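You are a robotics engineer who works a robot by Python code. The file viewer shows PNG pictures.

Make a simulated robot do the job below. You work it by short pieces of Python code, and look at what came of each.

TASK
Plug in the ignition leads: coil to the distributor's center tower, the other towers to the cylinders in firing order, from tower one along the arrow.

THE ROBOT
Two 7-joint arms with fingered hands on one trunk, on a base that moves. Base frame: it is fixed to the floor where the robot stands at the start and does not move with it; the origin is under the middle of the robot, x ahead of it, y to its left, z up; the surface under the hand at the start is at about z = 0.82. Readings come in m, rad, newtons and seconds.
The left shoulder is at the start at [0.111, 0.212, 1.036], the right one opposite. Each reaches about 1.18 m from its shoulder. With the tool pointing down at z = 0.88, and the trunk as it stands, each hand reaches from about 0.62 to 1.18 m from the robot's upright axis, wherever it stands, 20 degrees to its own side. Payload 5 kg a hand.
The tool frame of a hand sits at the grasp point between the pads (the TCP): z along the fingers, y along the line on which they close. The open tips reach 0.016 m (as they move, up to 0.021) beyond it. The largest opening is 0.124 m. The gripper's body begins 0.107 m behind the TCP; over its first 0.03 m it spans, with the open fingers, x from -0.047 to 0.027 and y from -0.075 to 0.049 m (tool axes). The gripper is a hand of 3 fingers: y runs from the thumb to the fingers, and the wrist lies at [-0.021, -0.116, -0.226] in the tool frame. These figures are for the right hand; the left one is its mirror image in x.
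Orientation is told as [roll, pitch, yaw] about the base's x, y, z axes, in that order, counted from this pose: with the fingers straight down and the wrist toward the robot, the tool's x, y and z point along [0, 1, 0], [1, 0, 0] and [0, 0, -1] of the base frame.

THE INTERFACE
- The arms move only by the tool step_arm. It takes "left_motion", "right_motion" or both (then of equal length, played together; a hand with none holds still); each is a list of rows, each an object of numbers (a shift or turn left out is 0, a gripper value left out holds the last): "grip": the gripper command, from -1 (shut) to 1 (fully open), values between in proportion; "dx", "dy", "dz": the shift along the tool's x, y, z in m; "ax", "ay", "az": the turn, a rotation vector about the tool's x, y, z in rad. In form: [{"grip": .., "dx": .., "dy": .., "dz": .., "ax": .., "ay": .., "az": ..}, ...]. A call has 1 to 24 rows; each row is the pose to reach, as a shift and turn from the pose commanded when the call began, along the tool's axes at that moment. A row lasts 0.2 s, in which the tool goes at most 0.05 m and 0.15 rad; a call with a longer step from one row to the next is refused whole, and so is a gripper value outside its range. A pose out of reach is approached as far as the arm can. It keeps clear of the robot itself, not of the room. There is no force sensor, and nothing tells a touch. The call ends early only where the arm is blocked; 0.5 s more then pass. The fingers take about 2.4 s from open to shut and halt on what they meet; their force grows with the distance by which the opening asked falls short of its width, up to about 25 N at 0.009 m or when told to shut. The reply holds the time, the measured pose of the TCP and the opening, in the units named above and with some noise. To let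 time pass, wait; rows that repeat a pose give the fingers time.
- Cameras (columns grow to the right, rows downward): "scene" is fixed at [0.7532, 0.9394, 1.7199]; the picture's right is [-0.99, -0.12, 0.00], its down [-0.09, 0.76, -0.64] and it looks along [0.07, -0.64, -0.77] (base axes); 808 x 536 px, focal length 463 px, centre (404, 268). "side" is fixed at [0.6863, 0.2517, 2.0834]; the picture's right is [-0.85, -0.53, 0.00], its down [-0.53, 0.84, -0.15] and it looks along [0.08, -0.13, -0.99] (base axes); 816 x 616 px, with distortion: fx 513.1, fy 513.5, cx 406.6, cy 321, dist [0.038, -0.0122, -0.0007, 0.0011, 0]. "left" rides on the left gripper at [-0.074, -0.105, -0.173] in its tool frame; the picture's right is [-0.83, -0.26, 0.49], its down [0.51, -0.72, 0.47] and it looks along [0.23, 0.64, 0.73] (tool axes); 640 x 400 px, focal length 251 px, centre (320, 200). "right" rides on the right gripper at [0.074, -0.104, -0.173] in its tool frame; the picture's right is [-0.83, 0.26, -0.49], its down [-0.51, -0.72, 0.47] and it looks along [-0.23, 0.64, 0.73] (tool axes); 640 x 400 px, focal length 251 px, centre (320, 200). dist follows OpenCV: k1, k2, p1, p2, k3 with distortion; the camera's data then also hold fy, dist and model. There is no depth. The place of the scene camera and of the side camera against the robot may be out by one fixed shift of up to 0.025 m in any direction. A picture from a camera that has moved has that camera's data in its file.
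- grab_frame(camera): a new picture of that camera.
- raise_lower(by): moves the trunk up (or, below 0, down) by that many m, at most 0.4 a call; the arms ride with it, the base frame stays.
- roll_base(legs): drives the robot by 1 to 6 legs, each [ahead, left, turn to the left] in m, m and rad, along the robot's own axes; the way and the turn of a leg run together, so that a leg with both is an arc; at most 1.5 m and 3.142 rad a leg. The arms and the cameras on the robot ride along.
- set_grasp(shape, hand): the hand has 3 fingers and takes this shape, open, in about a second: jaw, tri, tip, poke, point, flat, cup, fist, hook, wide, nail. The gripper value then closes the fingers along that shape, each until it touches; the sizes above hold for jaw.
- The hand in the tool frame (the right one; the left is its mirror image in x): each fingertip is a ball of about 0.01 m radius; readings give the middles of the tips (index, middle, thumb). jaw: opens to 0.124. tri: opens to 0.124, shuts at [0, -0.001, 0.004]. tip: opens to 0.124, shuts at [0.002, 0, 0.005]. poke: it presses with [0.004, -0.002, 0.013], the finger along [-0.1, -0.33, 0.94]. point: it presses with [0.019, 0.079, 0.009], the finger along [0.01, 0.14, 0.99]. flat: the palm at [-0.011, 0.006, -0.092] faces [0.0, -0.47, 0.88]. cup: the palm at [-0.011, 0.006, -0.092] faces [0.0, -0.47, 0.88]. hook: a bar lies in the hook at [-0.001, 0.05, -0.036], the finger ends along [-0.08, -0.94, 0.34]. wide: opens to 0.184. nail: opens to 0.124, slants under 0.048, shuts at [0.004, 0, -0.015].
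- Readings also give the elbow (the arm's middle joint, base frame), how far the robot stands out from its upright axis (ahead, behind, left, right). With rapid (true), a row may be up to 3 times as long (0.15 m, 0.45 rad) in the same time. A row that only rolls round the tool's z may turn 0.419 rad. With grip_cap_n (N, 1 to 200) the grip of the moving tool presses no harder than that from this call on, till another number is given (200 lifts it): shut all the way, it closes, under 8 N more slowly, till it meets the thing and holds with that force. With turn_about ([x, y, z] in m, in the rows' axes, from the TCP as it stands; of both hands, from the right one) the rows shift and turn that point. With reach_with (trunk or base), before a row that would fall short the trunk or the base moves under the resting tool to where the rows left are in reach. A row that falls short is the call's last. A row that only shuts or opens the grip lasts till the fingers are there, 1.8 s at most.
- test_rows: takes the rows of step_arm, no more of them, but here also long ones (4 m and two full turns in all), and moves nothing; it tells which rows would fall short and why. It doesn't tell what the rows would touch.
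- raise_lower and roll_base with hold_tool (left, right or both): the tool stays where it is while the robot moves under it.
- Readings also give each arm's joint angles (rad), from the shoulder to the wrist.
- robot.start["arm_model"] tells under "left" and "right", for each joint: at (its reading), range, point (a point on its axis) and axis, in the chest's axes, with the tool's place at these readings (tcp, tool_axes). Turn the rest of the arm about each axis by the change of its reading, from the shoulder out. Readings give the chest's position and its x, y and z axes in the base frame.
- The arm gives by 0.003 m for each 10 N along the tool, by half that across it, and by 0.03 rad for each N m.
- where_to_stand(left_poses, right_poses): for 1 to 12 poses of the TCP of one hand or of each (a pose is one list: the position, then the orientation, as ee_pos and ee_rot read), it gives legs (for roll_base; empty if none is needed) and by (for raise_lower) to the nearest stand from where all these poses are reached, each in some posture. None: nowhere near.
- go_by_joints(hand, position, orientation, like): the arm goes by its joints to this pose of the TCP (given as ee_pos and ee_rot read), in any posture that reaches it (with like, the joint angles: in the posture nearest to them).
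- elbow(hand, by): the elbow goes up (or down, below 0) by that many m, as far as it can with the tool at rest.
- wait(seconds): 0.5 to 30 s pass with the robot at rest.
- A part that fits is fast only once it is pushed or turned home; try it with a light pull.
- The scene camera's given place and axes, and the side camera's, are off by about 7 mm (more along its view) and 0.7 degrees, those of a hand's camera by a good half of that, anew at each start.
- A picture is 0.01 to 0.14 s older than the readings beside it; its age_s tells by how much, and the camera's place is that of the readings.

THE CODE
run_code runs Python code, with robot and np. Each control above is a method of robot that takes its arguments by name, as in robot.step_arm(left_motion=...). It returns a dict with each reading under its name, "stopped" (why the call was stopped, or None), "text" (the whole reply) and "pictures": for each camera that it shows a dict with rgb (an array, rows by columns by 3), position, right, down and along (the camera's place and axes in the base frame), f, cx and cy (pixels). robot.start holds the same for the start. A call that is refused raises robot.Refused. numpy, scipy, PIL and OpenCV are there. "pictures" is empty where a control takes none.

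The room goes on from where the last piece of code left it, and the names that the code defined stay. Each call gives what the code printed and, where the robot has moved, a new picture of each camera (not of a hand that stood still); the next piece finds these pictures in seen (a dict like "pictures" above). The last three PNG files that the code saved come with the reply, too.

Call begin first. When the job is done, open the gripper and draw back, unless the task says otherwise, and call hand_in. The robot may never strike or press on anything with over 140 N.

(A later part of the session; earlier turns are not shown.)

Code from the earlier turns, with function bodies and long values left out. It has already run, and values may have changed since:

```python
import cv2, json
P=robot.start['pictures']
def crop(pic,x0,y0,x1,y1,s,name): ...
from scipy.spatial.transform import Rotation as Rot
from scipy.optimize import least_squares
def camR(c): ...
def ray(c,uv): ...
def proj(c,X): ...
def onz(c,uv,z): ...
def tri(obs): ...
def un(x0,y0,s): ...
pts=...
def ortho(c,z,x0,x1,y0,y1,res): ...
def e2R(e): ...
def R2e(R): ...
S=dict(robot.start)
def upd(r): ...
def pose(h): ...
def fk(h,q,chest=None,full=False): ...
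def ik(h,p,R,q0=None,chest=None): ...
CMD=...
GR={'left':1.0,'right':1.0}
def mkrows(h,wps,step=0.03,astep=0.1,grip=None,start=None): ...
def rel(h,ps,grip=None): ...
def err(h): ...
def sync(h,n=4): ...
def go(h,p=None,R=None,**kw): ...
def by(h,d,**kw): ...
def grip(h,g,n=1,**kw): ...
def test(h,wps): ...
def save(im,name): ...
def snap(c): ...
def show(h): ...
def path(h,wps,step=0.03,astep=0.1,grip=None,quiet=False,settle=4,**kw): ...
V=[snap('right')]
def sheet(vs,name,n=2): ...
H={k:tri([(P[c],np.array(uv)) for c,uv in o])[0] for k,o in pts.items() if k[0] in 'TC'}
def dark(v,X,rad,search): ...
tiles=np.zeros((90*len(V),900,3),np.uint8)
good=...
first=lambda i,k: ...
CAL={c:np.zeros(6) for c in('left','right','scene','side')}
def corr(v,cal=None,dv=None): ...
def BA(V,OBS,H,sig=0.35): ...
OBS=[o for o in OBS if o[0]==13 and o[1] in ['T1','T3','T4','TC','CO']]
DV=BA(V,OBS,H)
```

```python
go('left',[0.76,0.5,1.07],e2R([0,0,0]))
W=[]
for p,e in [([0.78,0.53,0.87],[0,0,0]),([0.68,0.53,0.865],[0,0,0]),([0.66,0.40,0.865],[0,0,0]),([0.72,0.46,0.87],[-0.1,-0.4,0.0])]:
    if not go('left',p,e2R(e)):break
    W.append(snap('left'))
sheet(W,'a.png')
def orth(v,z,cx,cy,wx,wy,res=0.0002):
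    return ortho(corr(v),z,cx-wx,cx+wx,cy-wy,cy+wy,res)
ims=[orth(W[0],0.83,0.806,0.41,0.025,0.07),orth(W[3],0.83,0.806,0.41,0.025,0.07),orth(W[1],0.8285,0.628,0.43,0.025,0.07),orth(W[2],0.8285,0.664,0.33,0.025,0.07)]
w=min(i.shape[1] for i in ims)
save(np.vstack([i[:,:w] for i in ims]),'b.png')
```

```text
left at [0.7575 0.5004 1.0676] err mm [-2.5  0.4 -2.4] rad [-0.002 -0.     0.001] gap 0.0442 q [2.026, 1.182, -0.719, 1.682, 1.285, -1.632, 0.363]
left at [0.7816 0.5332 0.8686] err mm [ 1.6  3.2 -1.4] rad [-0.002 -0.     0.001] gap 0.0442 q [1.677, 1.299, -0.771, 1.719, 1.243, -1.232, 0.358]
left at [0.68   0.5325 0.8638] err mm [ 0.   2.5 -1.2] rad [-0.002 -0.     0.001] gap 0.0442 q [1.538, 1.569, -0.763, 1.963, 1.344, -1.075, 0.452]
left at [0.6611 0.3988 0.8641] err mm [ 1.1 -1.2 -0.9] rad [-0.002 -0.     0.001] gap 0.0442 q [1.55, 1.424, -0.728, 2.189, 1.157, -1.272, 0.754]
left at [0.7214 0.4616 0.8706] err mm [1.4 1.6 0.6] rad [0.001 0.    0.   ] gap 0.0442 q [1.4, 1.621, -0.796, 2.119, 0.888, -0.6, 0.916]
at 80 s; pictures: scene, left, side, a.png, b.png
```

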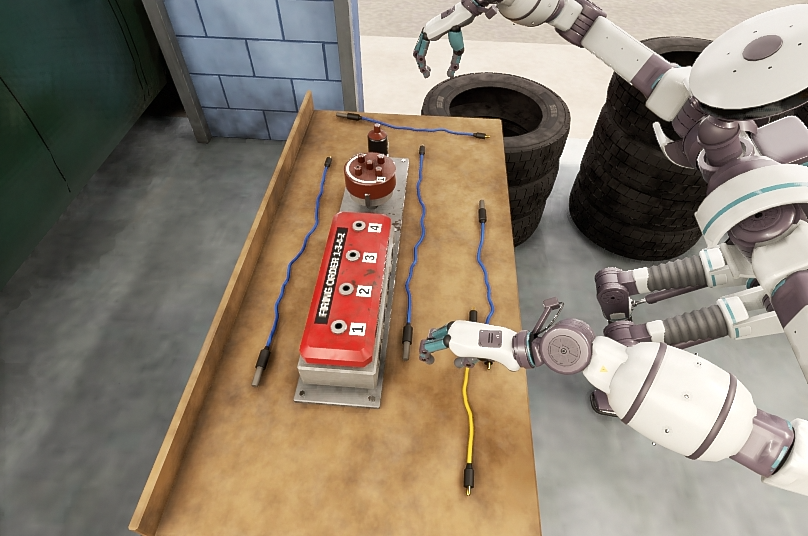

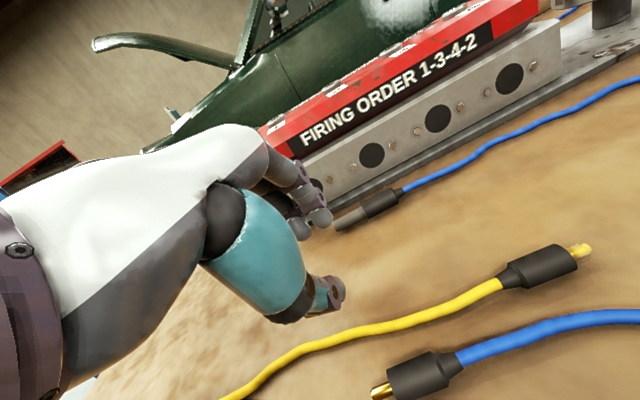

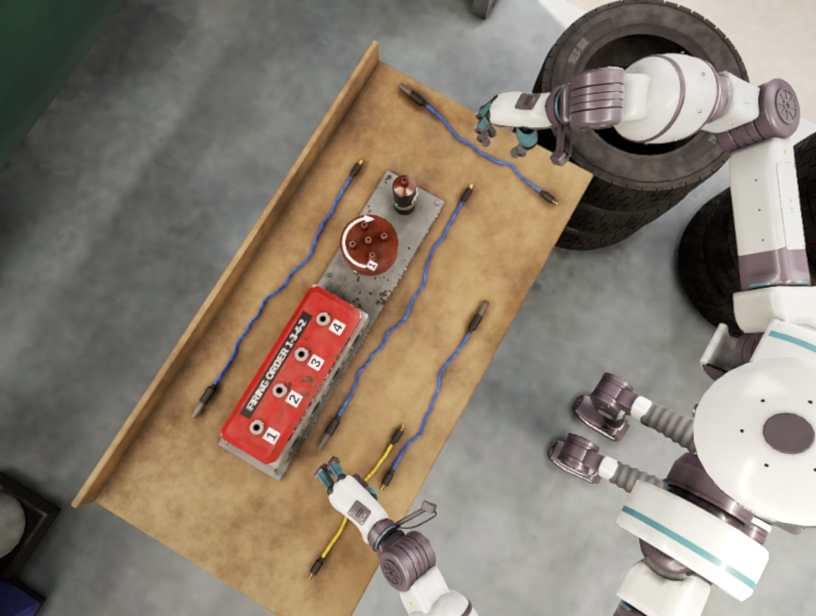

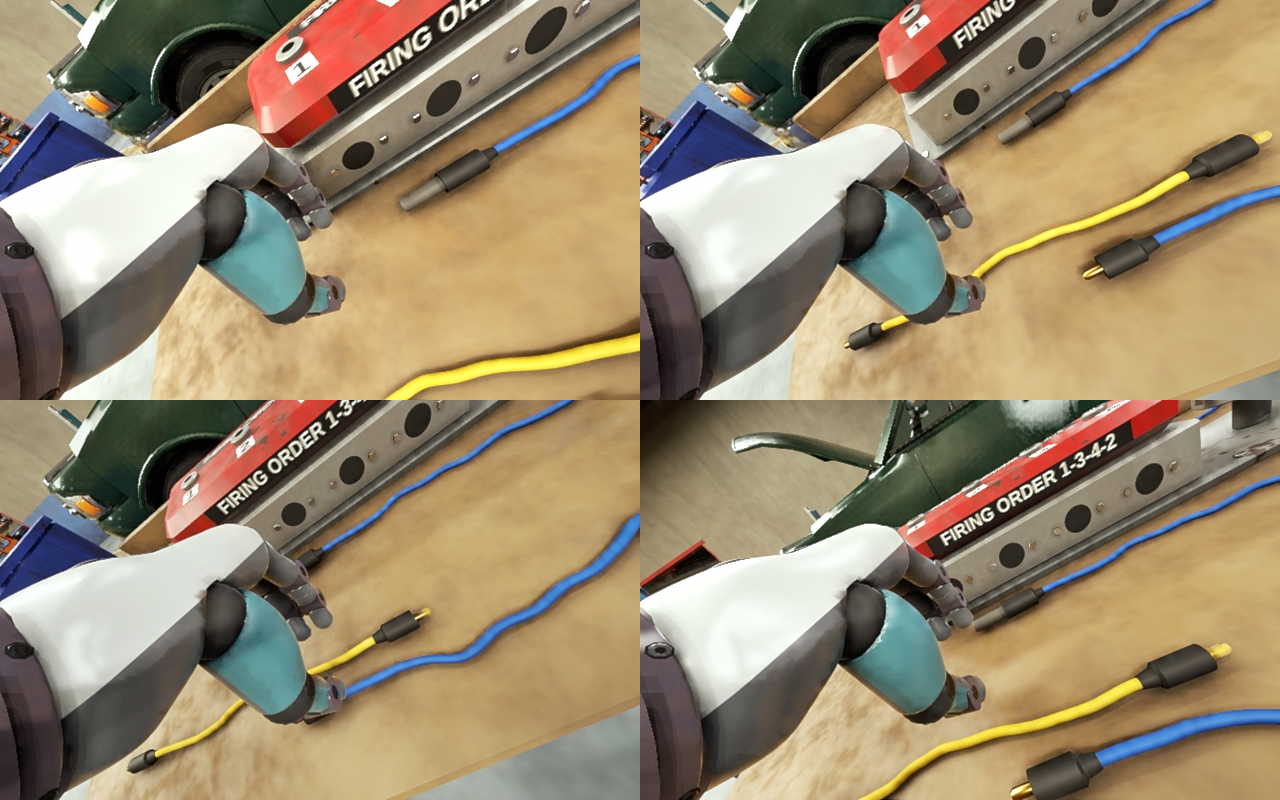

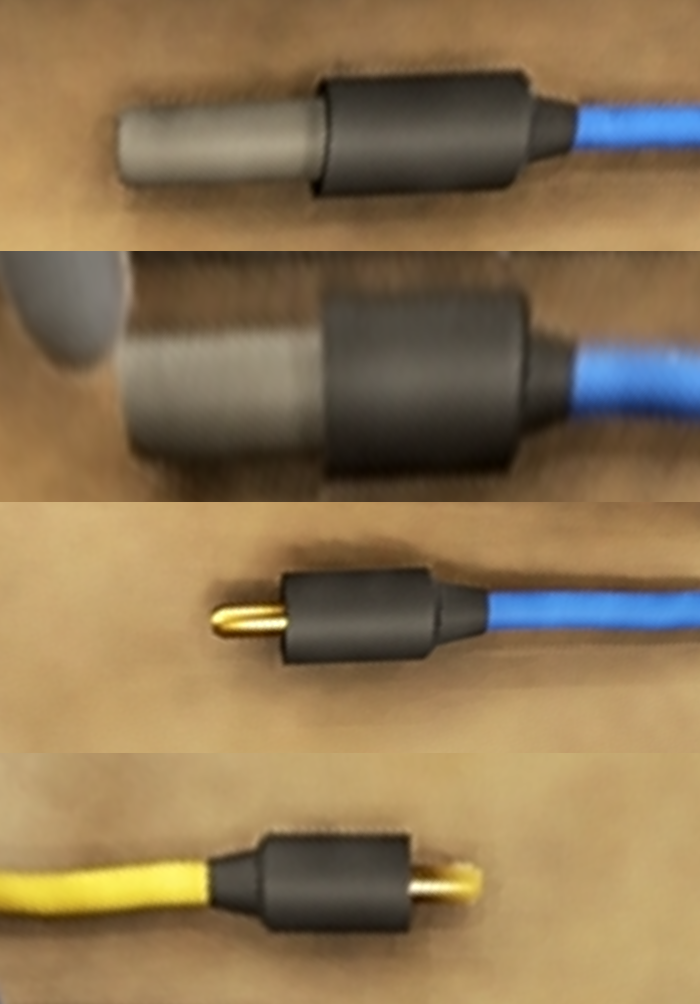

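```python
from scipy.ndimage import map_coordinates
# plug: P = centre of the body's front face, a = direction of the tip
DIM={'pin':dict(rs=0.003,ls=0.014,rb=0.0085,lb=0.030,lt=0.011,rt0=0.0062,rt1=0.004),
     'boot':dict(rs=0.0068,ls=0.040,rb=0.010,lb=0.040,lt=0.011,rt0=0.0065,rt1=0.004)}
def unit(v):v=np.array(v,float);return v/np.linalg.norm(v)
def model_pts(kind,Pp,a,o,d=None,flags=None):
    d=DIM[kind] if d is None else d
    w=o-Pp;wa=w@a;t=unit(w-wa*a);n=np.cross(a,t);L=np.linalg.norm(w-wa*a)
    out=[]  # point, neighbour along the outline, label
    def line(s0,r0,s1,r1,m,lab):
        for sg in(1,-1):
            for u in np.linspace(0,1,m):
                s=s0+(s1-s0)*u;r=r0+(r1-r0)*u;c=r/L
                X=Pp+a*s+r*(sg*n*np.sqrt(1-c*c)+t*c);out.append((X,X+a*1e-3*np.sign(s1-s0)+sg*n*1e-3*(r1-r0)/abs(s1-s0),lab))
    def arc(s,r,angs,lab):
        for an in angs:
            X=Pp+a*s+r*(t*np.cos(an)+n*np.sin(an));out.append((X,X+1e-3*(-t*np.sin(an)+n*np.cos(an)),lab))
    if flags is None: flags=dict(hid=max(0,-wa/L)*d['rb'],front=wa>0)
    line(min(flags['hid']+0.002,d['ls']-0.0045),d['rs'],d['ls']-0.0035,d['rs'],5 if kind=='pin' else 10,'shaft')
    line(-0.002,d['rb'],-d['lb']+0.003,d['rb'],9,'body')
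    line(-d['lb']-0.004,d['rt0']+(d['rt1']-d['rt0'])*0.004/d['lt'],-d['lb']-d['lt']+0.002,d['rt1']+(d['rt0']-d['rt1'])*0.002/d['lt'],3,'taper')
    arc(0,d['rb'],np.radians([-60,-45,-30,0,30,45,60]),'rim')
    arc(-d['lb']-d['lt'],d['rt1'],np.radians([-30,0,30]),'end')
    if kind=='pin':
        C=Pp+a*(d['ls']-d['rs']);vv=unit(o-C);e=unit(a-(a@vv)*vv)
        for an in np.radians([-40,0,40]):
            X=C+d['rs']*(e*np.cos(an)+n*np.sin(an));out.append((X,X+1e-3*(-e*np.sin(an)+n*np.cos(an)),'tip'))
    else:
        arc(d['ls']-0.0005,d['rs']-0.0005,np.radians([-45,-20,0,20,45])+(np.pi if flags['front'] else 0),'tip')
    return np.array([q[0] for q in out]),np.array([q[1] for q in out]),[q[2] for q in out],flags
def edges(c,kind,Pp,a,rng,d=None,skip=(),mask=None):
    X,X2,lab,fl=model_pts(kind,Pp,a,c['position'],d)
    uv=proj(c,X);T=proj(c,X2)-uv;T/=np.linalg.norm(T,axis=1)[:,None];N=np.c_[-T[:,1],T[:,0]]
    im=c.setdefault('_f',None)
    if im is None: im=np.sqrt(c['rgb'].astype(np.float32)+8)*16
    ts=np.arange(-rng-0.75,rng+0.76,0.25);res=[]
    Hh,Ww=im.shape[:2]
    for i in range(len(uv)):
        if lab[i] in skip or not(3<uv[i,0]<Ww-3 and 3<uv[i,1]<Hh-3):continue
        if mask is not None and mask(c,X[i],uv[i]):continue
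        pr=0
        for off in(-0.8,0,0.8):
            q=uv[i]+T[i]*off+ts[:,None]*N[i]
            pr=pr+np.stack([map_coordinates(im[...,ch],[q[:,1],q[:,0]],order=1) for ch in range(3)],1)/3
        g=np.linalg.norm(pr[4:]-pr[:-4],axis=1);tt=ts[2:-2]
        g2=g*np.exp(-0.5*(tt/(rng*1.3))**2);j=g2.argmax()
        if j in(0,len(g)-1) or g[j]<12:continue
        lo=j;hi=j
        while lo>0 and g[lo-1]>0.6*g[j] and j-lo<5:lo-=1
        while hi<len(g)-1 and g[hi+1]>0.6*g[j] and hi-j<5:hi+=1
        wt=g[lo:hi+1]-0.55*g[j];t0=(tt[lo:hi+1]*wt).sum()/wt.sum()
        res.append((i,uv[i]+t0*N[i],N[i],min(1,g[j]/40)))
    return res,fl
def fitplug(cs,kind,Pp,a,rngs=(5,3,2,1.5,1.5),z=None,dims=(),skip=(),mask=None,sp=0.01,sa=0.3,quiet=False):
    Pp=np.array(Pp,float);a=unit(a);d=dict(DIM[kind]);P0=Pp.copy();a0=a.copy()
    for rng in rngs:
        E=[edges(c,kind,Pp,a,rng,d,skip,mask) for c in cs]
        def unp(x):
            dd=dict(d)
            for j,k in enumerate(dims):dd[k]=d[k]+x[6+j]
            return Pp+x[:3],unit(a+x[3:6]),dd
        def f(x):
            p_,a_,dd=unp(x);r=[]
            for c,(e,fl) in zip(cs,E):
                if not e:continue
                X=model_pts(kind,p_,a_,c['position'],dd,fl)[0];uv=proj(c,X)
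                r+=[((uv[i]-q)@n)*w/0.35 for i,q,n,w in e]
            r+=list((p_-P0)/sp)+list((a_-a0)/sa)+[x[3:6]@a*100]
            if z is not None:r+=[(p_[2]-z)/0.0003,a_[2]/0.01]
            return np.array(r)
        s=least_squares(f,np.zeros(6+len(dims)),loss='cauchy',f_scale=max(1.2,rng),x_scale=[1e-3]*3+[.03]*3+[1e-3]*len(dims),max_nfev=15)
        Pp,a,d=unp(s.x)
    sd=np.sqrt(np.diag(np.linalg.pinv(s.jac.T@s.jac)))
    if not quiet:print(kind,'P',Pp,'a',a,'sd',sd[:6],'inl',int((abs(s.fun)<1.5).sum()),'/',len(s.fun),{k:round(d[k],4) for k in dims})
    return Pp,a
def overlay(cs,kind,Pp,a,name,size=0.05,n=420,extra=(),ncol=3):
    ims=[]
    for c in cs:
        C=Pp+a*(-0.008 if kind=='pin' else 0);uv=proj(c,C);dep=(C-c['position'])@camR(c)[:,2];w=size*c['f']/dep;s=n/(2*w)
        M=np.array([[1/s,0,uv[0]-w],[0,1/s,uv[1]-w]])
        im=cv2.warpAffine(c['rgb'],M,(n,n),flags=cv2.INTER_CUBIC|cv2.WARP_INVERSE_MAP)
        for q in proj(c,model_pts(kind,Pp,a,c['position'])[0]):
            cv2.circle(im,tuple(np.round((q-uv+w)*s*16).astype(int).tolist()),20,(0,255,0),-1,cv2.LINE_AA,4)
        for X in extra:
            cv2.drawMarker(im,tuple(np.round((proj(c,X)-uv+w)*s).astype(int).tolist()),(255,0,255),cv2.MARKER_CROSS,9,1)
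        ims.append(im)
    nc=min(ncol,len(ims))
    while len(ims)%nc:ims.append(ims[0]*0)
    save(np.vstack([np.hstack(ims[i:i+nc]) for i in range(0,len(ims),nc)]),name)
Wc=[corr(w) for w in W]
cs=[Wc[0],Wc[1],Wc[3],corr(V[7],None,DV[7]),corr(V[4],None,DV[4])]
p,a=fitplug(cs,'boot',[0.804,0.416,0.83],[-0.03,1,0],dims=('rs','rb','ls','lt'));overlay(cs,'boot',p,a,'a.png',0.06)
cs=[Wc[1],Wc[2],Wc[3],corr(V[7],None,DV[7])]
p,a=fitplug(cs,'pin',[0.663,0.318,0.8285],[0,-1,0],dims=('rs','rb','ls','lt'));overlay(cs,'pin',p,a,'b.png',0.04,ncol=4,n=330)
cs=[Wc[1],Wc[3]]
p,a=fitplug(cs,'pin',[0.629,0.443,0.8285],[0,1,0],dims=('rs','rb','ls','lt'))
```

```text
boot P [0.8032 0.4158 0.8303] a [-0.0481  0.9987  0.0182] sd [0.0001 0.0002 0.0001 0.0036 0.01   0.0047] inl 203 / 286 {'rs': np.float64(0.006), 'rb': np.float64(0.0103), 'ls': np.float64(0.0406), 'lt': np.float64(0.0099)}
pin P [0.6631 0.3174 0.8276] a [ 0.0008 -0.9999 -0.0134] sd [0.0001 0.0001 0.0002 0.004  0.01   0.0082] inl 127 / 186 {'rs': np.float64(0.0034), 'rb': np.float64(0.0089), 'ls': np.float64(0.0153), 'lt': np.float64(0.0102)}
pin P [0.6307 0.4432 0.8257] a [-0.011   0.9997 -0.0197] sd [0.0001 0.0001 0.0004 0.0054 0.01   0.0151] inl 75 / 95 {'rs': np.float64(0.0022), 'rb': np.float64(0.0089), 'ls': np.float64(0.0143), 'lt': np.float64(0.0103)}
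at 80 s; pictures: a.png, b.png
```

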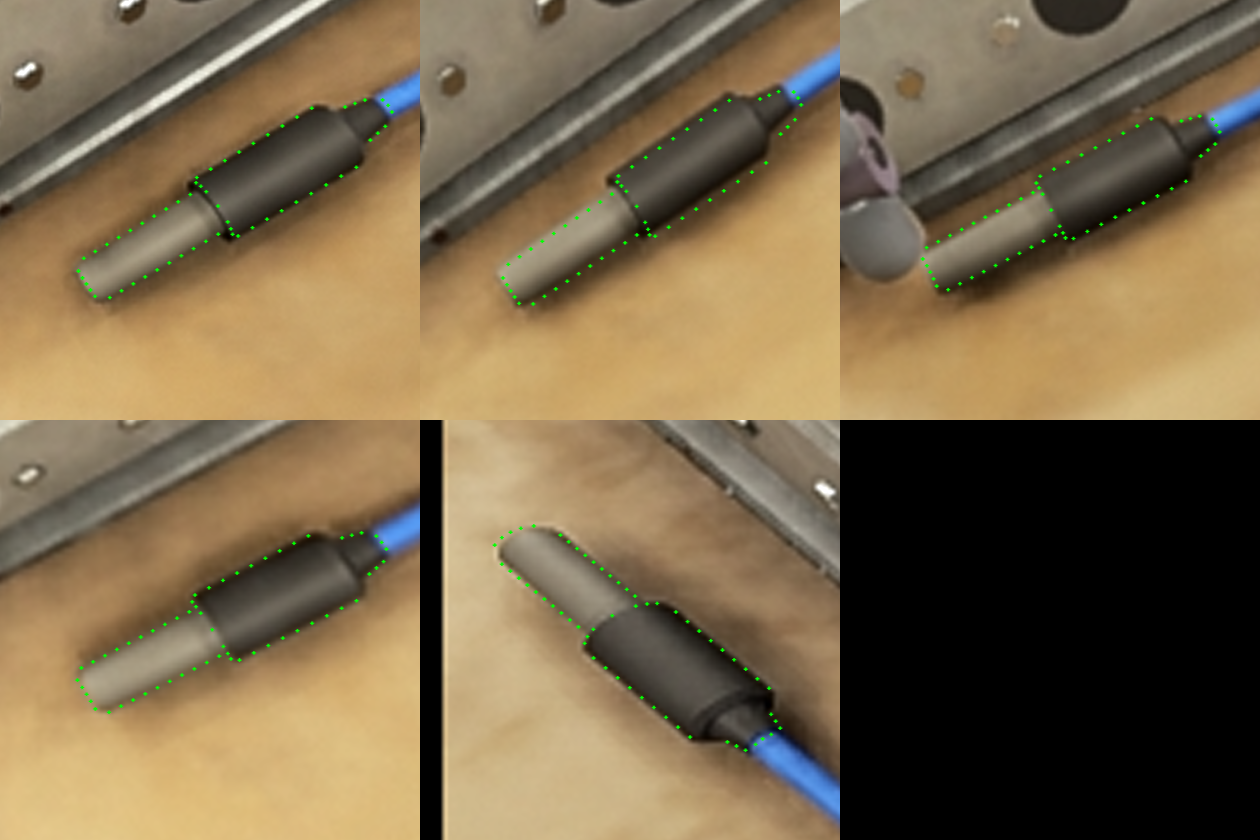

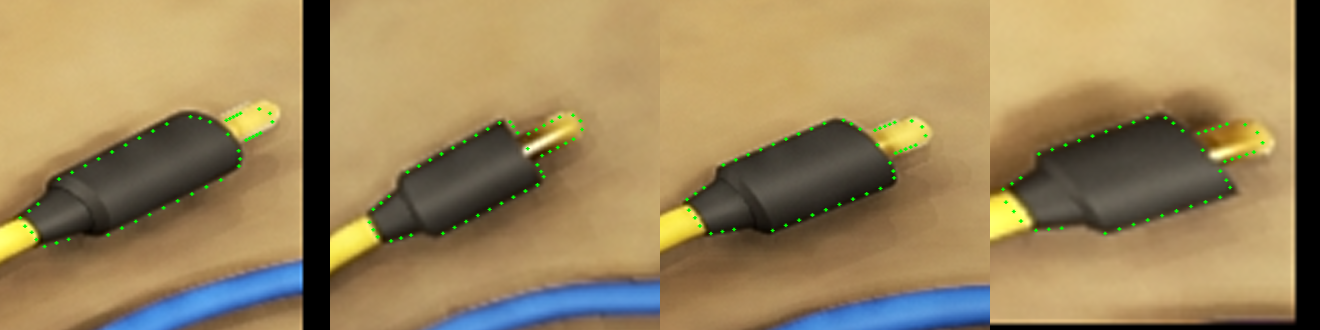

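```python
DIM['pin'].update(rb=0.009,ls=0.015,lt=0.010);DIM['boot'].update(rs=0.006,rb=0.0102,ls=0.0403,lt=0.010)
ZT=0.8195
def tipdir(h,beta,camside):
    sx=(1 if h=='right' else -1)*(1 if camside else -1)
    return np.array([sx*np.sin(beta),0,np.cos(beta)])
def frame(a,y):
    a=unit(a);y=unit(y-(y@a)*a);return np.c_[a,y,np.cross(a,y)]
def Rpick(h,psi,beta,camside):
    t=np.array([np.cos(psi),np.sin(psi),0]);z=t*np.cos(beta)-np.array([0,0,1])*np.sin(beta)
    sx=(1 if h=='right' else -1)*(1 if camside else -1)
    x=sx*(t*np.sin(beta)+np.array([0,0,1])*np.cos(beta));return np.c_[x,np.cross(z,x),z]
def Rins(h,phi,beta,camside):
    t=np.array([np.cos(phi),np.sin(phi),0]);dn=np.array([0,0,-1.]);z=dn*np.cos(beta)+t*np.sin(beta)
    sx=(1 if h=='right' else -1)*(1 if camside else -1)
    x=sx*(dn*np.sin(beta)-t*np.cos(beta));return np.c_[x,np.cross(z,x),z]
rad=np.radians
QL=[2.0,1.0,-0.8,1.6,1.2,-1.4,0.4];QR=[2.0,1.0,-0.8,1.6,1.3,-1.4,0.7];QR0=[2.0,1.0,-0.8,1.6,-1.85,1.4,-2.4]
def chk(name,h,p,R,q0=None):
    q,e1,e2=ik(h,np.array(p),R,q0 if q0 is not None else(QL if h=='left' else QR))
    pts_=fk(h,q,full=True)[2]
    print(name,h,'ok' if e1<1e-3 and e2<5e-3 else 'NO %.3f %.3f'%(e1,e2),np.round(q,2),'elbow',np.round(pts_[3],2),'wrist',np.round(pts_[5],2));return q
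b=rad(45)
chk('Cboot cs','left',[0.647,0,0.83],Rpick('left',rad(-90),b,1))
chk('Ypin cs','left',[0.663,0.33,0.83],Rpick('left',rad(-90),b,1))
chk('Bpin cs','left',[0.84,-0.28,0.83],Rpick('left',rad(-90),b,1))
chk('Apin cs','left',[1.11,-0.18,0.83],Rpick('left',rad(-90),b,1))
chk('Cpin cs','right',[0.63,0.43,0.83],Rpick('right',rad(90),b,1))
chk('Bboot cs','right',[0.8,0.4,0.83],Rpick('right',rad(90),b,1))
chk('Aboot cs','right',[1.1,0.5,0.83],Rpick('right',rad(90),b,1))
chk('Dboot cs','right',[1.08,-0.43,0.83],Rpick('right',rad(-8),b,1))
chk('Cboot top','right',[0.647,0,0.83],Rpick('right',rad(-90),b,0))
chk('Apin top','right',[1.11,-0.18,0.83],Rpick('right',rad(-90),b,0))
chk('Aboot top','left',[1.1,0.5,0.83],Rpick('left',rad(90),b,0))
chk('Bboot top','left',[0.8,0.4,0.83],Rpick('left',rad(90),b,0))
for ph in(-90,-45,0,45,90):
    chk('ins cs %d'%ph,'right',[0.945,0,1.0],Rins('right',rad(ph),b,1))
for ph in(-90,-45,0,45,90):
    chk('ins cs %d'%ph,'left',[0.945,0,1.0],Rins('left',rad(ph),b,1))
for ph in(0,45,90,130):
    chk('ins top %d'%ph,'right',[0.945,0,1.0],Rins('right',rad(ph),b,0))
```

```text
Cboot cs left ok [ 1.29  0.74 -0.66  2.33  0.8  -1.19  1.41] elbow [0.35 0.52 0.77] wrist [0.53 0.17 0.97]
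Ypin cs left ok [ 1.64  1.56 -1.13  2.07  1.9  -0.52  0.53] elbow [0.15 0.69 1.04] wrist [0.55 0.5  0.97]
Bpin cs left ok [ 1.63  0.12 -0.92  1.59  0.59 -1.12  1.36] elbow [0.51 0.24 0.79] wrist [ 0.72 -0.11  0.97]
Apin cs left ok [ 2.01 -0.1  -0.81  0.42  1.2  -0.76  0.49] elbow [0.58 0.14 0.97] wrist [ 0.99 -0.01  0.97]
Cpin cs right ok [ 1.59 -0.09 -1.16  1.81  0.28 -1.38  1.74] elbow [ 0.49 -0.14  0.77] wrist [0.51 0.26 0.97]
Bboot cs right ok [ 1.7  -0.05 -1.05  1.48  0.48 -1.12  1.53] elbow [ 0.53 -0.16  0.82] wrist [0.68 0.23 0.97]
Aboot cs right NO 0.094 0.123 [ 2.13 -0.4  -1.57  0.31  1.43 -0.41  1.1 ] elbow [0.53 0.01 1.  ] wrist [0.89 0.27 0.96]
Dboot cs right ok [ 1.87  0.55 -1.    1.1   0.18 -1.51  2.34] elbow [ 0.51 -0.44  0.91] wrist [ 0.92 -0.29  0.97]
Cboot top right ok [ 2.5   0.19 -1.91  2.01  1.12 -2.01  1.45] elbow [ 0.57 -0.27  1.16] wrist [0.53 0.14 1.  ]
Apin top right ok [ 2.18  0.07 -1.52  0.55  0.55 -1.28  0.37] elbow [ 0.59 -0.21  1.02] wrist [ 0.99 -0.04  1.  ]
Aboot top left ok [ 2.11  0.49 -1.32  0.7   0.5  -1.09  0.13] elbow [0.54 0.41 1.  ] wrist [0.98 0.36 1.  ]
Bboot top left ok [ 1.88  0.97 -1.22  1.94  0.43 -1.73  0.5 ] elbow [0.39 0.59 0.95] wrist [0.68 0.26 1.  ]
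ins cs -90 right ok [ 2.38  0.09 -1.51  1.13  0.68 -1.84  0.57] elbow [ 0.58 -0.22  1.11] wrist [0.83 0.14 1.17]
ins cs -45 right ok [ 2.27  0.39 -1.35  1.56  0.73 -1.37  0.1 ] elbow [ 0.56 -0.36  1.07] wrist [0.76 0.02 1.17]
ins cs 0 right ok [ 2.08  0.52 -1.05  1.54  1.28 -1.04 -0.89] elbow [ 0.54 -0.42  0.99] wrist [ 0.8  -0.12  1.17]
ins cs 45 right ok [ 1.99  0.29 -0.64  1.07  1.71 -1.59 -1.91] elbow [ 0.57 -0.33  0.96] wrist [ 0.92 -0.18  1.17]
ins cs 90 right NO 0.034 0.316 [ 2.43  0.07 -2.08  0.29  2.86 -2.01  3.  ] elbow [ 0.58 -0.21  1.12] wrist [ 1.02 -0.16  1.16]
ins cs -90 left NO 0.026 0.086 [ 2.44  0.09 -1.93  0.34  2.86 -2.01 -2.91] elbow [0.58 0.22 1.13] wrist [1.02 0.15 1.17]
ins cs -45 left ok [ 1.98  0.28 -0.62  1.07  1.69 -1.6  -1.91] elbow [0.57 0.32 0.96] wrist [0.92 0.18 1.17]
ins cs 0 left ok [ 2.05  0.51 -1.    1.54  1.26 -1.07 -0.9 ] elbow [0.54 0.42 0.98] wrist [0.8  0.12 1.17]
ins cs 45 left ok [ 2.22  0.38 -1.27  1.56  0.69 -1.4   0.06] elbow [0.56 0.36 1.05] wrist [ 0.76 -0.02  1.17]
ins cs 90 left ok [ 2.33  0.09 -1.43  1.14  0.6  -1.87  0.53] elbow [0.59 0.22 1.1 ] wrist [ 0.83 -0.14  1.17]
ins top 0 right ok [ 2.33  0.22 -1.49  1.42  0.68 -2.01  2.77] elbow [ 0.58 -0.28  1.09] wrist [0.77 0.12 1.14]
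ins top 45 right ok [ 1.9   0.39 -0.9   1.7   0.43 -1.59  1.92] elbow [ 0.54 -0.37  0.92] wrist [ 0.74 -0.04  1.14]
ins top 90 right ok [ 1.93  0.51 -0.84  1.48  1.18 -1.12  1.04] elbow [ 0.53 -0.42  0.94] wrist [ 0.83 -0.17  1.14]
ins top 130 right ok [ 2.04  0.27 -0.69  0.86  1.67 -1.48  0.07] elbow [ 0.57 -0.32  0.98] wrist [ 0.97 -0.21  1.14]
at 80 s; pictures: none, as the robot has not moved
```

```python
go('left',[0.68,0.36,0.92],e2R([0,0,0]))
upd(robot.set_grasp(shape='tip',hand='left'))
for g in(-0.3,-0.5,-0.71,-0.85,-0.35):grip('left',g,2)
Rg=Rpick('left',rad(-90),b,1)
test('left',[(np.array([0.663,0.332,0.88]),Rg),(np.array([0.663,0.332,0.83]),Rg)])
go('left',[0.663,0.332,0.875],Rg);print(S['left_elbow'])
test('right',[(np.array([0.8,-0.05,1.0]),e2R([0.4,0,0.6])),(np.array([0.76,0.15,0.9]),e2R([0.5,0.2,0.6]))])
```

```text
left at [0.6799 0.3593 0.9203] err mm [-0.1 -0.7  0.3] rad [-0.001  0.003 -0.002] gap 0.0442 q [1.665, 1.264, -0.679, 2.161, 1.164, -1.489, 0.763]
left gap 0.0427 [[-0.0007, 0.0313, 0.0048], [0.0136, -0.0039, -0.0567], [-0.0014, -0.0324, 0.0044]] None
left gap 0.0293 [[-0.0006, 0.025, 0.0055], [0.0136, -0.0053, -0.0569], [0.0, -0.0251, 0.0041]] None
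left gap 0.0173 [[-0.0015, 0.018, 0.0048], [0.0125, -0.0037, -0.0571], [0.0001, -0.0191, 0.0024]] None
left gap 0.0089 [[-0.0027, 0.0145, 0.0047], [0.0127, -0.0039, -0.0562], [-0.0003, -0.0156, 0.0042]] None
left gap 0.0388 [[-0.0009, 0.0289, 0.0047], [0.013, -0.0035, -0.0573], [0.0001, -0.0314, 0.0046]] None
every row is in reach
left fingertips at the last pose, as now bent (base frame): [[0.692, 0.328, 0.827], [0.659, 0.382, 0.861], [0.632, 0.33, 0.827]]
left at [0.6632 0.3331 0.875 ] err mm [0.2 1.1 0. ] rad [ 0.     0.001 -0.002] gap 0.0389 q [1.26, 1.562, -0.66, 2.073, 1.906, -0.595, 0.576]
[0.1467, 0.6922, 1.0411]
every row is in reach
right fingertips at the last pose, as now bent (base frame): [[0.778, 0.178, 0.896], [0.789, 0.159, 0.884], [0.732, 0.133, 0.904]]
at 93 s; pictures: scene, left, side
```

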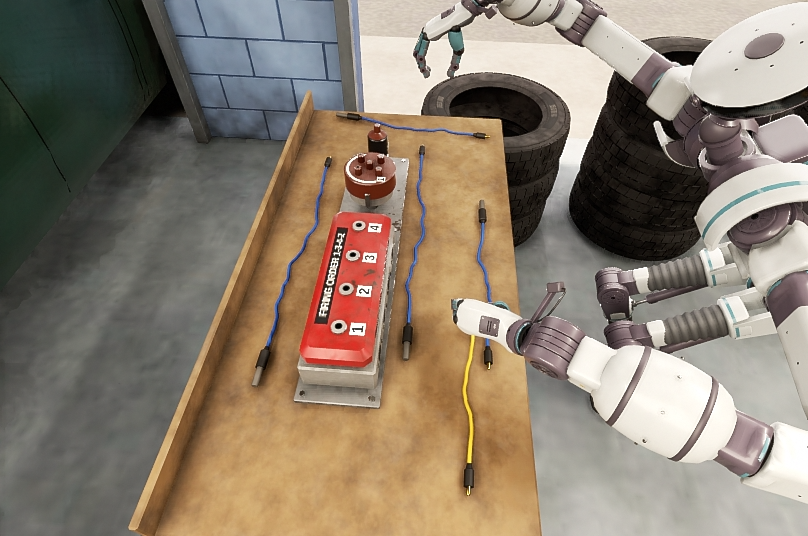

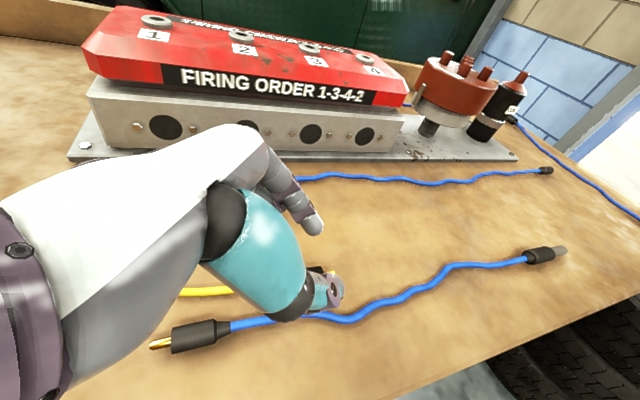

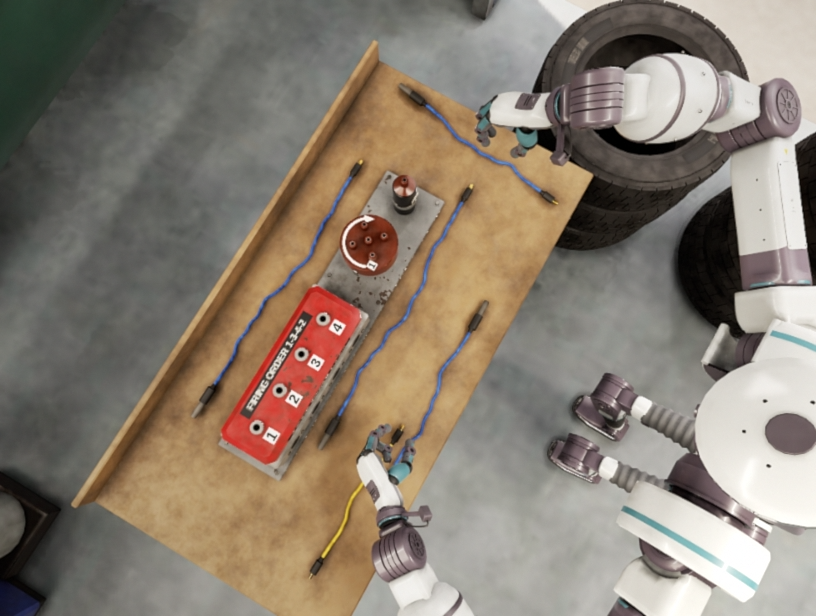

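```python
go('right',[0.78,-0.35,1.17],e2R([0,-0.5,0]))
Rt=e2R([0,-0.6,0.3]);pt=np.array([0.78,-0.35,1.17])
q=chk('flip','right',pt,Rt)
def gbj(h,p,R,like=None):
    kw=dict(hand=h,position=[float(x) for x in p],orientation=[float(x) for x in R2e(R)])
    if like is not None:kw['like']=[float(x) for x in like]
    r=upd(robot.go_by_joints(**kw));print(r['stopped'],S[h+'_ee_pos'],S[h+'_joint angles'],S[h+'_elbow'])
    CMD[h]=(np.array(p,float),R) if not r['stopped'] else pose(h)
    return r
r=gbj('right',pt,Rt,q)
print(r['text'])
```

```text
right at [ 0.7801 -0.3485  1.1712] err mm [0.1 1.5 1.2] rad [ 0.001 -0.002 -0.005] gap 0.0429 q [2.375, 1.204, -1.121, 2.005, -2.094, 1.262, -2.337]
flip right ok [ 1.96  1.22 -0.67  1.96  1.25 -1.05  0.42] elbow [ 0.29 -0.65  1.03] wrist [ 0.57 -0.44  1.29]
None [0.78, -0.35, 1.1692] [2.131, 1.269, -0.867, 1.962, 1.283, -0.988, 0.452] [0.2786, -0.6599, 1.0481]
time: 101.2
left_ee_pos: [0.6635, 0.3327, 0.8749]
left_ee_rot: [-0.785, 0.001, -0.002]
left_finger_gap: 0.0389
left_shape: tip
left_fingertips: [[-0.0008, 0.0306, 0.0052], [0.013, -0.0035, -0.0573], [0.0001, -0.0314, 0.0046]]
left_joint angles: [1.262, 1.566, -0.648, 2.077, 1.908, -0.602, 0.581]
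left_elbow: [0.1473, 0.6906, 1.0393]
right_ee_pos: [0.78, -0.35, 1.1692]
right_ee_rot: [0.003, -0.598, 0.298]
right_finger_gap: 0.0429
right_shape: tri
right_fingertips: [[0.0116, 0.0312, 0.0046], [-0.0138, 0.031, 0.0043], [-0.0001, -0.0324, 0.0045]]
right_joint angles: [2.131, 1.269, -0.867, 1.962, 1.283, -0.988, 0.452]
right_elbow: [0.2786, -0.6599, 1.0481]
trunk travel left (down, up): [-0.234, 0.329]
robot x, y, heading: [0.002, -0.0, 0.003]
stands out: [0.833, 0.302, 0.768, 0.749]
chest position: [0.0941, 0.0004, 1.0559]
chest axes: [[0.7853, 0.0, -0.6191], [-0.0001, 1.0, 0.0], [0.6191, 0.0001, 0.7853]]
at 101 s; pictures: scene, right, side
```

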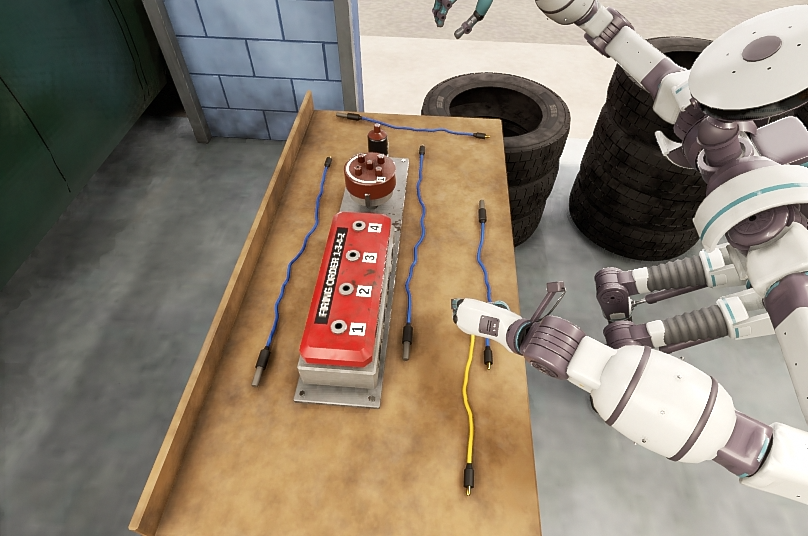

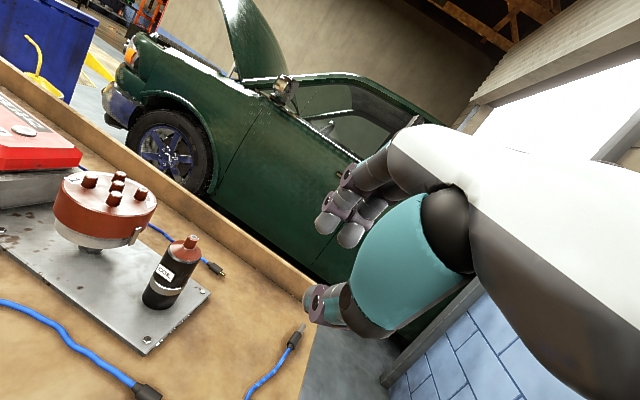

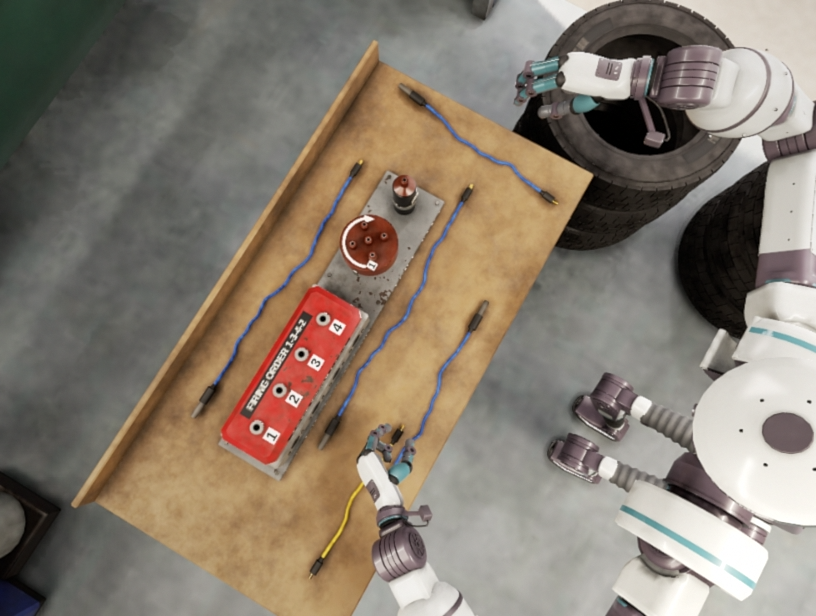

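```python
HS=[(0,0.04,-0.035,0.026),(-0.005,0.04,-0.08,0.033),(-0.008,0,-0.11,0.033),(-0.01,-0.04,-0.15,0.04),(0,-0.04,-0.04,0.016),(0,-0.055,-0.09,0.025),(-0.021,-0.08,-0.19,0.045),(-0.021,-0.116,-0.226,0.06),(0.074,-0.104,-0.173,0.028)]
HN=['fingers','knuckle','palm','heel','thumb','thumbbase','flange','wrist','camera']
def boxd(p,lo,hi):
    d=np.maximum(np.array(lo)-p,p-np.array(hi));return np.linalg.norm(np.maximum(d,0))+min(d.max(),0)
def cyld(p,c,r,z0,z1):
    d=np.array([np.hypot(p[0]-c[0],p[1]-c[1])-r,max(z0-p[2],p[2]-z1)]);return np.linalg.norm(np.maximum(d,0))+min(d.max(),0)
Re=Rot.from_euler('z',0.032).as_matrix()
def envd(p):
    q=Re.T@(p-np.array([0.9335,0.333,0]))
    return min((boxd(q,[-0.385,-0.83,0.74],[0.27,0.7,0.82]),'table'),(boxd(q,[0.26,-0.83,0.74],[0.29,0.7,0.885]),'rim'),(boxd(q,[-0.075,-0.2,0.8],[0.075,0.2,0.953]),'engine'),
      (cyld(p,H['TC'],0.068,0.8,0.963),'cap'),(cyld(p,H['TC'],0.045,0.8,0.98),'towers'),(cyld(p,H['CO'],0.026,0.8,0.98),'coil'))
def clear(h,p,R,q=None):
    sx=1 if h=='right' else -1;out=[]
    for s,n in zip(HS,HN):
        d,o=envd(p+R@np.array([sx*s[0],s[1],s[2]]));out.append((round(float(d-s[3]),3),n,o))
    d,o=envd(p);out.append((round(float(d-0.016),3),'tips',o))
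    if q is not None:
        J=fk(h,q,full=True)[2]
        for u in np.linspace(0,1,6):
            d,o=envd(J[3]+(J[5]-J[3])*u);out.append((round(float(d-(0.08 if u<0.7 else 0.06)),3),'forearm',o))
    return sorted(out)
def plan(h,wps):
    rows=mkrows(h,wps,0.03,0.15);q=np.array(S[h+'_joint angles']);worst={};bad=0
    for p,R in rows:
        q,e1,e2=ik(h,p,R,q);bad=max(bad,e1+e2*0.1)
        for d,n,o in clear(h,p,R,q):
            if d<worst.get(n,(9,))[0]:worst[n]=(d,n,o)
    w=sorted(worst.values())
    print('plan',h,'ikerr %.4f'%bad,'q',np.round(q,2),w[:3]);return w[0][0],bad
def safe(h,wps,margin=0.012,**kw):
    wps=[(np.array(p,float),R) for p,R in wps]
    d,bad=plan(h,wps)
    rows=mkrows(h,wps,0.1,0.3)
    if len(rows)>24: rows=mkrows(h,wps,0.3,0.8)
    t=robot.test_rows(**{h+'_motion':rel(h,rows)})['text']
    if d<margin or not t.startswith('every row is in reach'):
        print('NOT MOVED',t[:600]);return False
    ok=path(h,wps,**kw)
    el=np.array(S[h+'_elbow']);de=envd(el)[0]-0.08
    if de<0.05:print('elbow',el,'clear',de)
    return ok
Ro=e2R([0,-0.5,1.0])
safe('right',[([0.76,-0.05,1.05],e2R([0,-0.5,0.8])),([0.76,0.23,0.91],Ro)])
vr=snap('right');vl=snap('left')
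crop(vr,60,80,360,380,3,'a.png')
```

```text
plan right ikerr 0.0000 q [ 1.94  0.4  -1.2   1.85  0.9  -0.82  0.5 ] [(0.027, 'forearm', 'table'), (0.066, 'fingers', 'engine'), (0.074, 'tips', 'table')]
right at [0.7598 0.2326 0.9097] err mm [-0.2  2.6 -0.3] rad [-0.002 -0.001 -0.001] gap 0.0429 q [1.941, 0.393, -1.201, 1.852, 0.894, -0.824, 0.492]
elbow [ 0.5476 -0.3639  0.9208] clear 0.023390588507296556
at 107 s; pictures: scene, right, side, a.png
```

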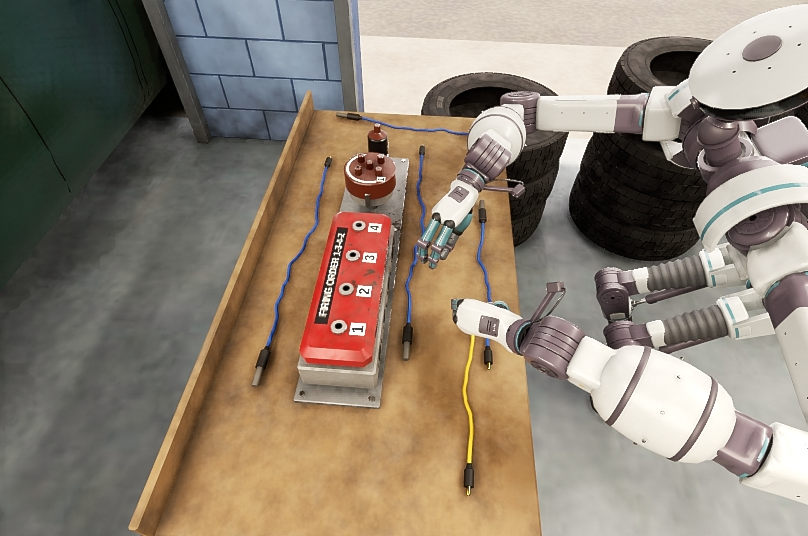

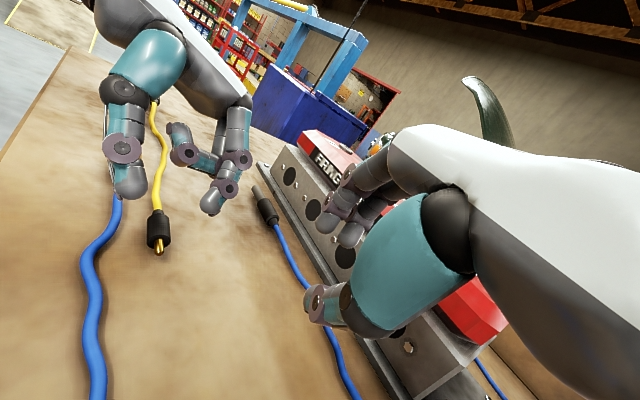

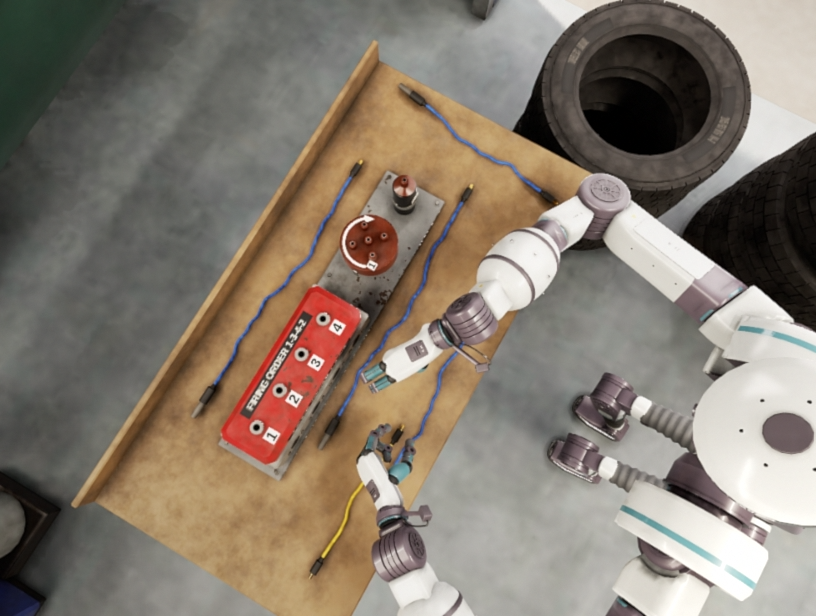

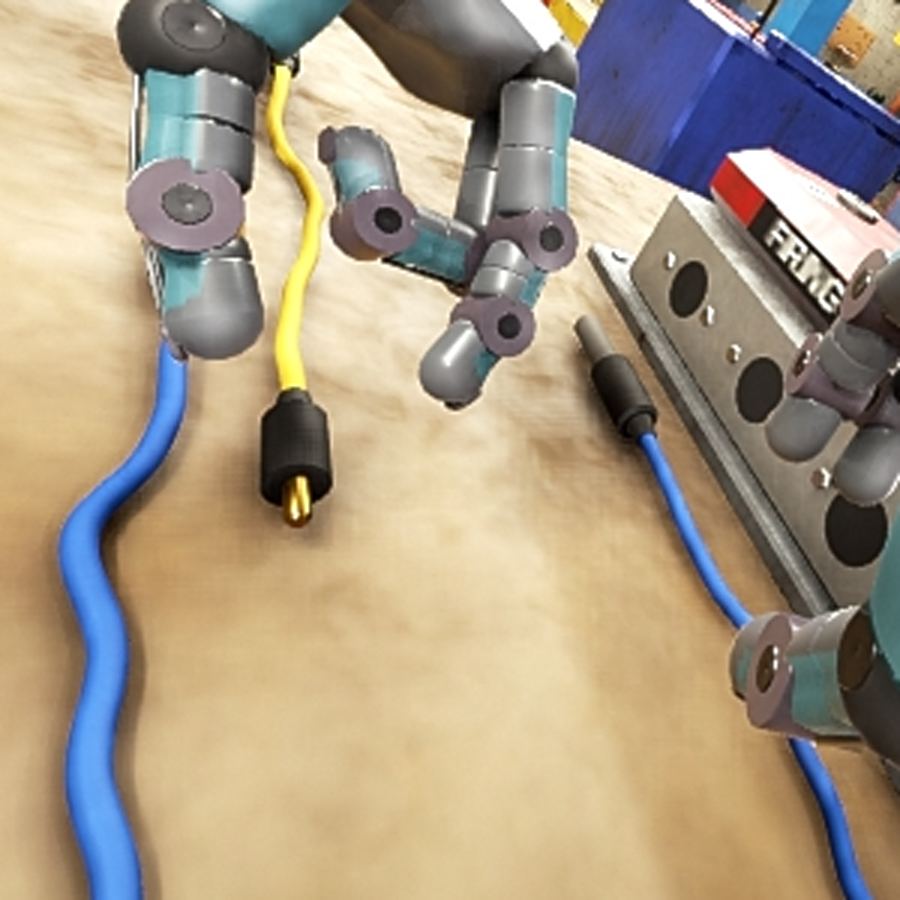

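```python
cr,cl=corr(vr),corr(vl)
Py,ay=fitplug([cr,Wc[1],Wc[2],Wc[3]],'pin',[0.6631,0.3174,0.8285],[0,-1,0],rngs=(3,2,1.5))
def tipsw(h):
    p,R=pose(h);return np.array([p+R@np.array(t) for t in S[h+'_fingertips']])
print(tipsw('left'),proj(cr,tipsw('left')))
grip('left',-0.42,2)
ball=np.array([-0.001,0,0.004])
C=np.array([0.6631,0.3174+0.016,0])
for z in(0.845,0.836,0.832,0.830):
    C[2]=z;go('left',C-Rg@ball,Rg,step=0.01);print(tipsw('left')[[0,2]].ravel())
v1=snap('right')
grip('left',-1,3);print(tipsw('left')[[0,2]].ravel(),err('left'))
v2=snap('right');v3=snap('left')
def zoom(v,X,w=50,n=420):
    c=corr(v);uv=proj(c,X);s=n/(2*w)
    M=np.array([[1/s,0,uv[0]-w],[0,1/s,uv[1]-w]])
    return cv2.warpAffine(c['rgb'],M,(n,n),flags=cv2.INTER_CUBIC|cv2.WARP_INVERSE_MAP)
save(np.hstack([zoom(v,C) for v in(v1,v2,v3)]),'a.png')
```

```text
pin P [0.6633 0.3172 0.8271] a [-0.0088 -0.9999 -0.0073] sd [0.0001 0.0001 0.0001 0.0035 0.01   0.0055] inl 108 / 184 {}
[[0.693  0.3255 0.8727]
 [0.659  0.3795 0.9071]
 [0.631  0.3267 0.8725]] [[212.0983 203.2767]
 [181.1805 130.9921]
 [130.3388 185.6938]]
left gap 0.036 [[-0.0008, 0.0276, 0.0049], [0.013, -0.0035, -0.0573], [0.0002, -0.028, 0.0037]] None
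left at [0.6627 0.3379 0.8473] err mm [-0.4  1.   0.2] rad [ 0.     0.001 -0.002] gap 0.0356 q [1.223, 1.569, -0.675, 2.063, 1.93, -0.552, 0.518]
[0.6903 0.3338 0.8444 0.6347 0.3355 0.8446]
left at [0.6649 0.3389 0.8398] err mm [1.8 2.  1.7] rad [-0.001  0.003 -0.004] gap 0.0364 q [1.216, 1.56, -0.679, 2.054, 1.929, -0.548, 0.51]
[0.6925 0.3348 0.8368 0.6358 0.3356 0.8378]
left at [0.6643 0.3393 0.8396] err mm [1.2 2.4 5.5] rad [-0.004  0.008 -0.003] gap 0.038 q [1.215, 1.559, -0.679, 2.053, 1.932, -0.55, 0.51]
[0.6919 0.3352 0.8365 0.6348 0.3367 0.8386]
left at [0.6643 0.3394 0.8398] err mm [1.2 2.5 7.7] rad [-0.005  0.011 -0.003] gap 0.0357 q [1.215, 1.555, -0.677, 2.049, 1.932, -0.557, 0.511]
[0.6919 0.3353 0.8366 0.635  0.3364 0.8386]
left gap 0.0114 [[-0.0044, 0.0053, 0.0031], [0.0127, -0.0037, -0.064], [-0.0037, -0.0185, 0.0028]] None
[0.6695 0.3333 0.8391 0.6457 0.3341 0.8388] (array([0.0011, 0.0017, 0.0061]), array([-0.0036, -0.002 , -0.004 ]))
at 115 s; pictures: scene, left, side, a.png
```

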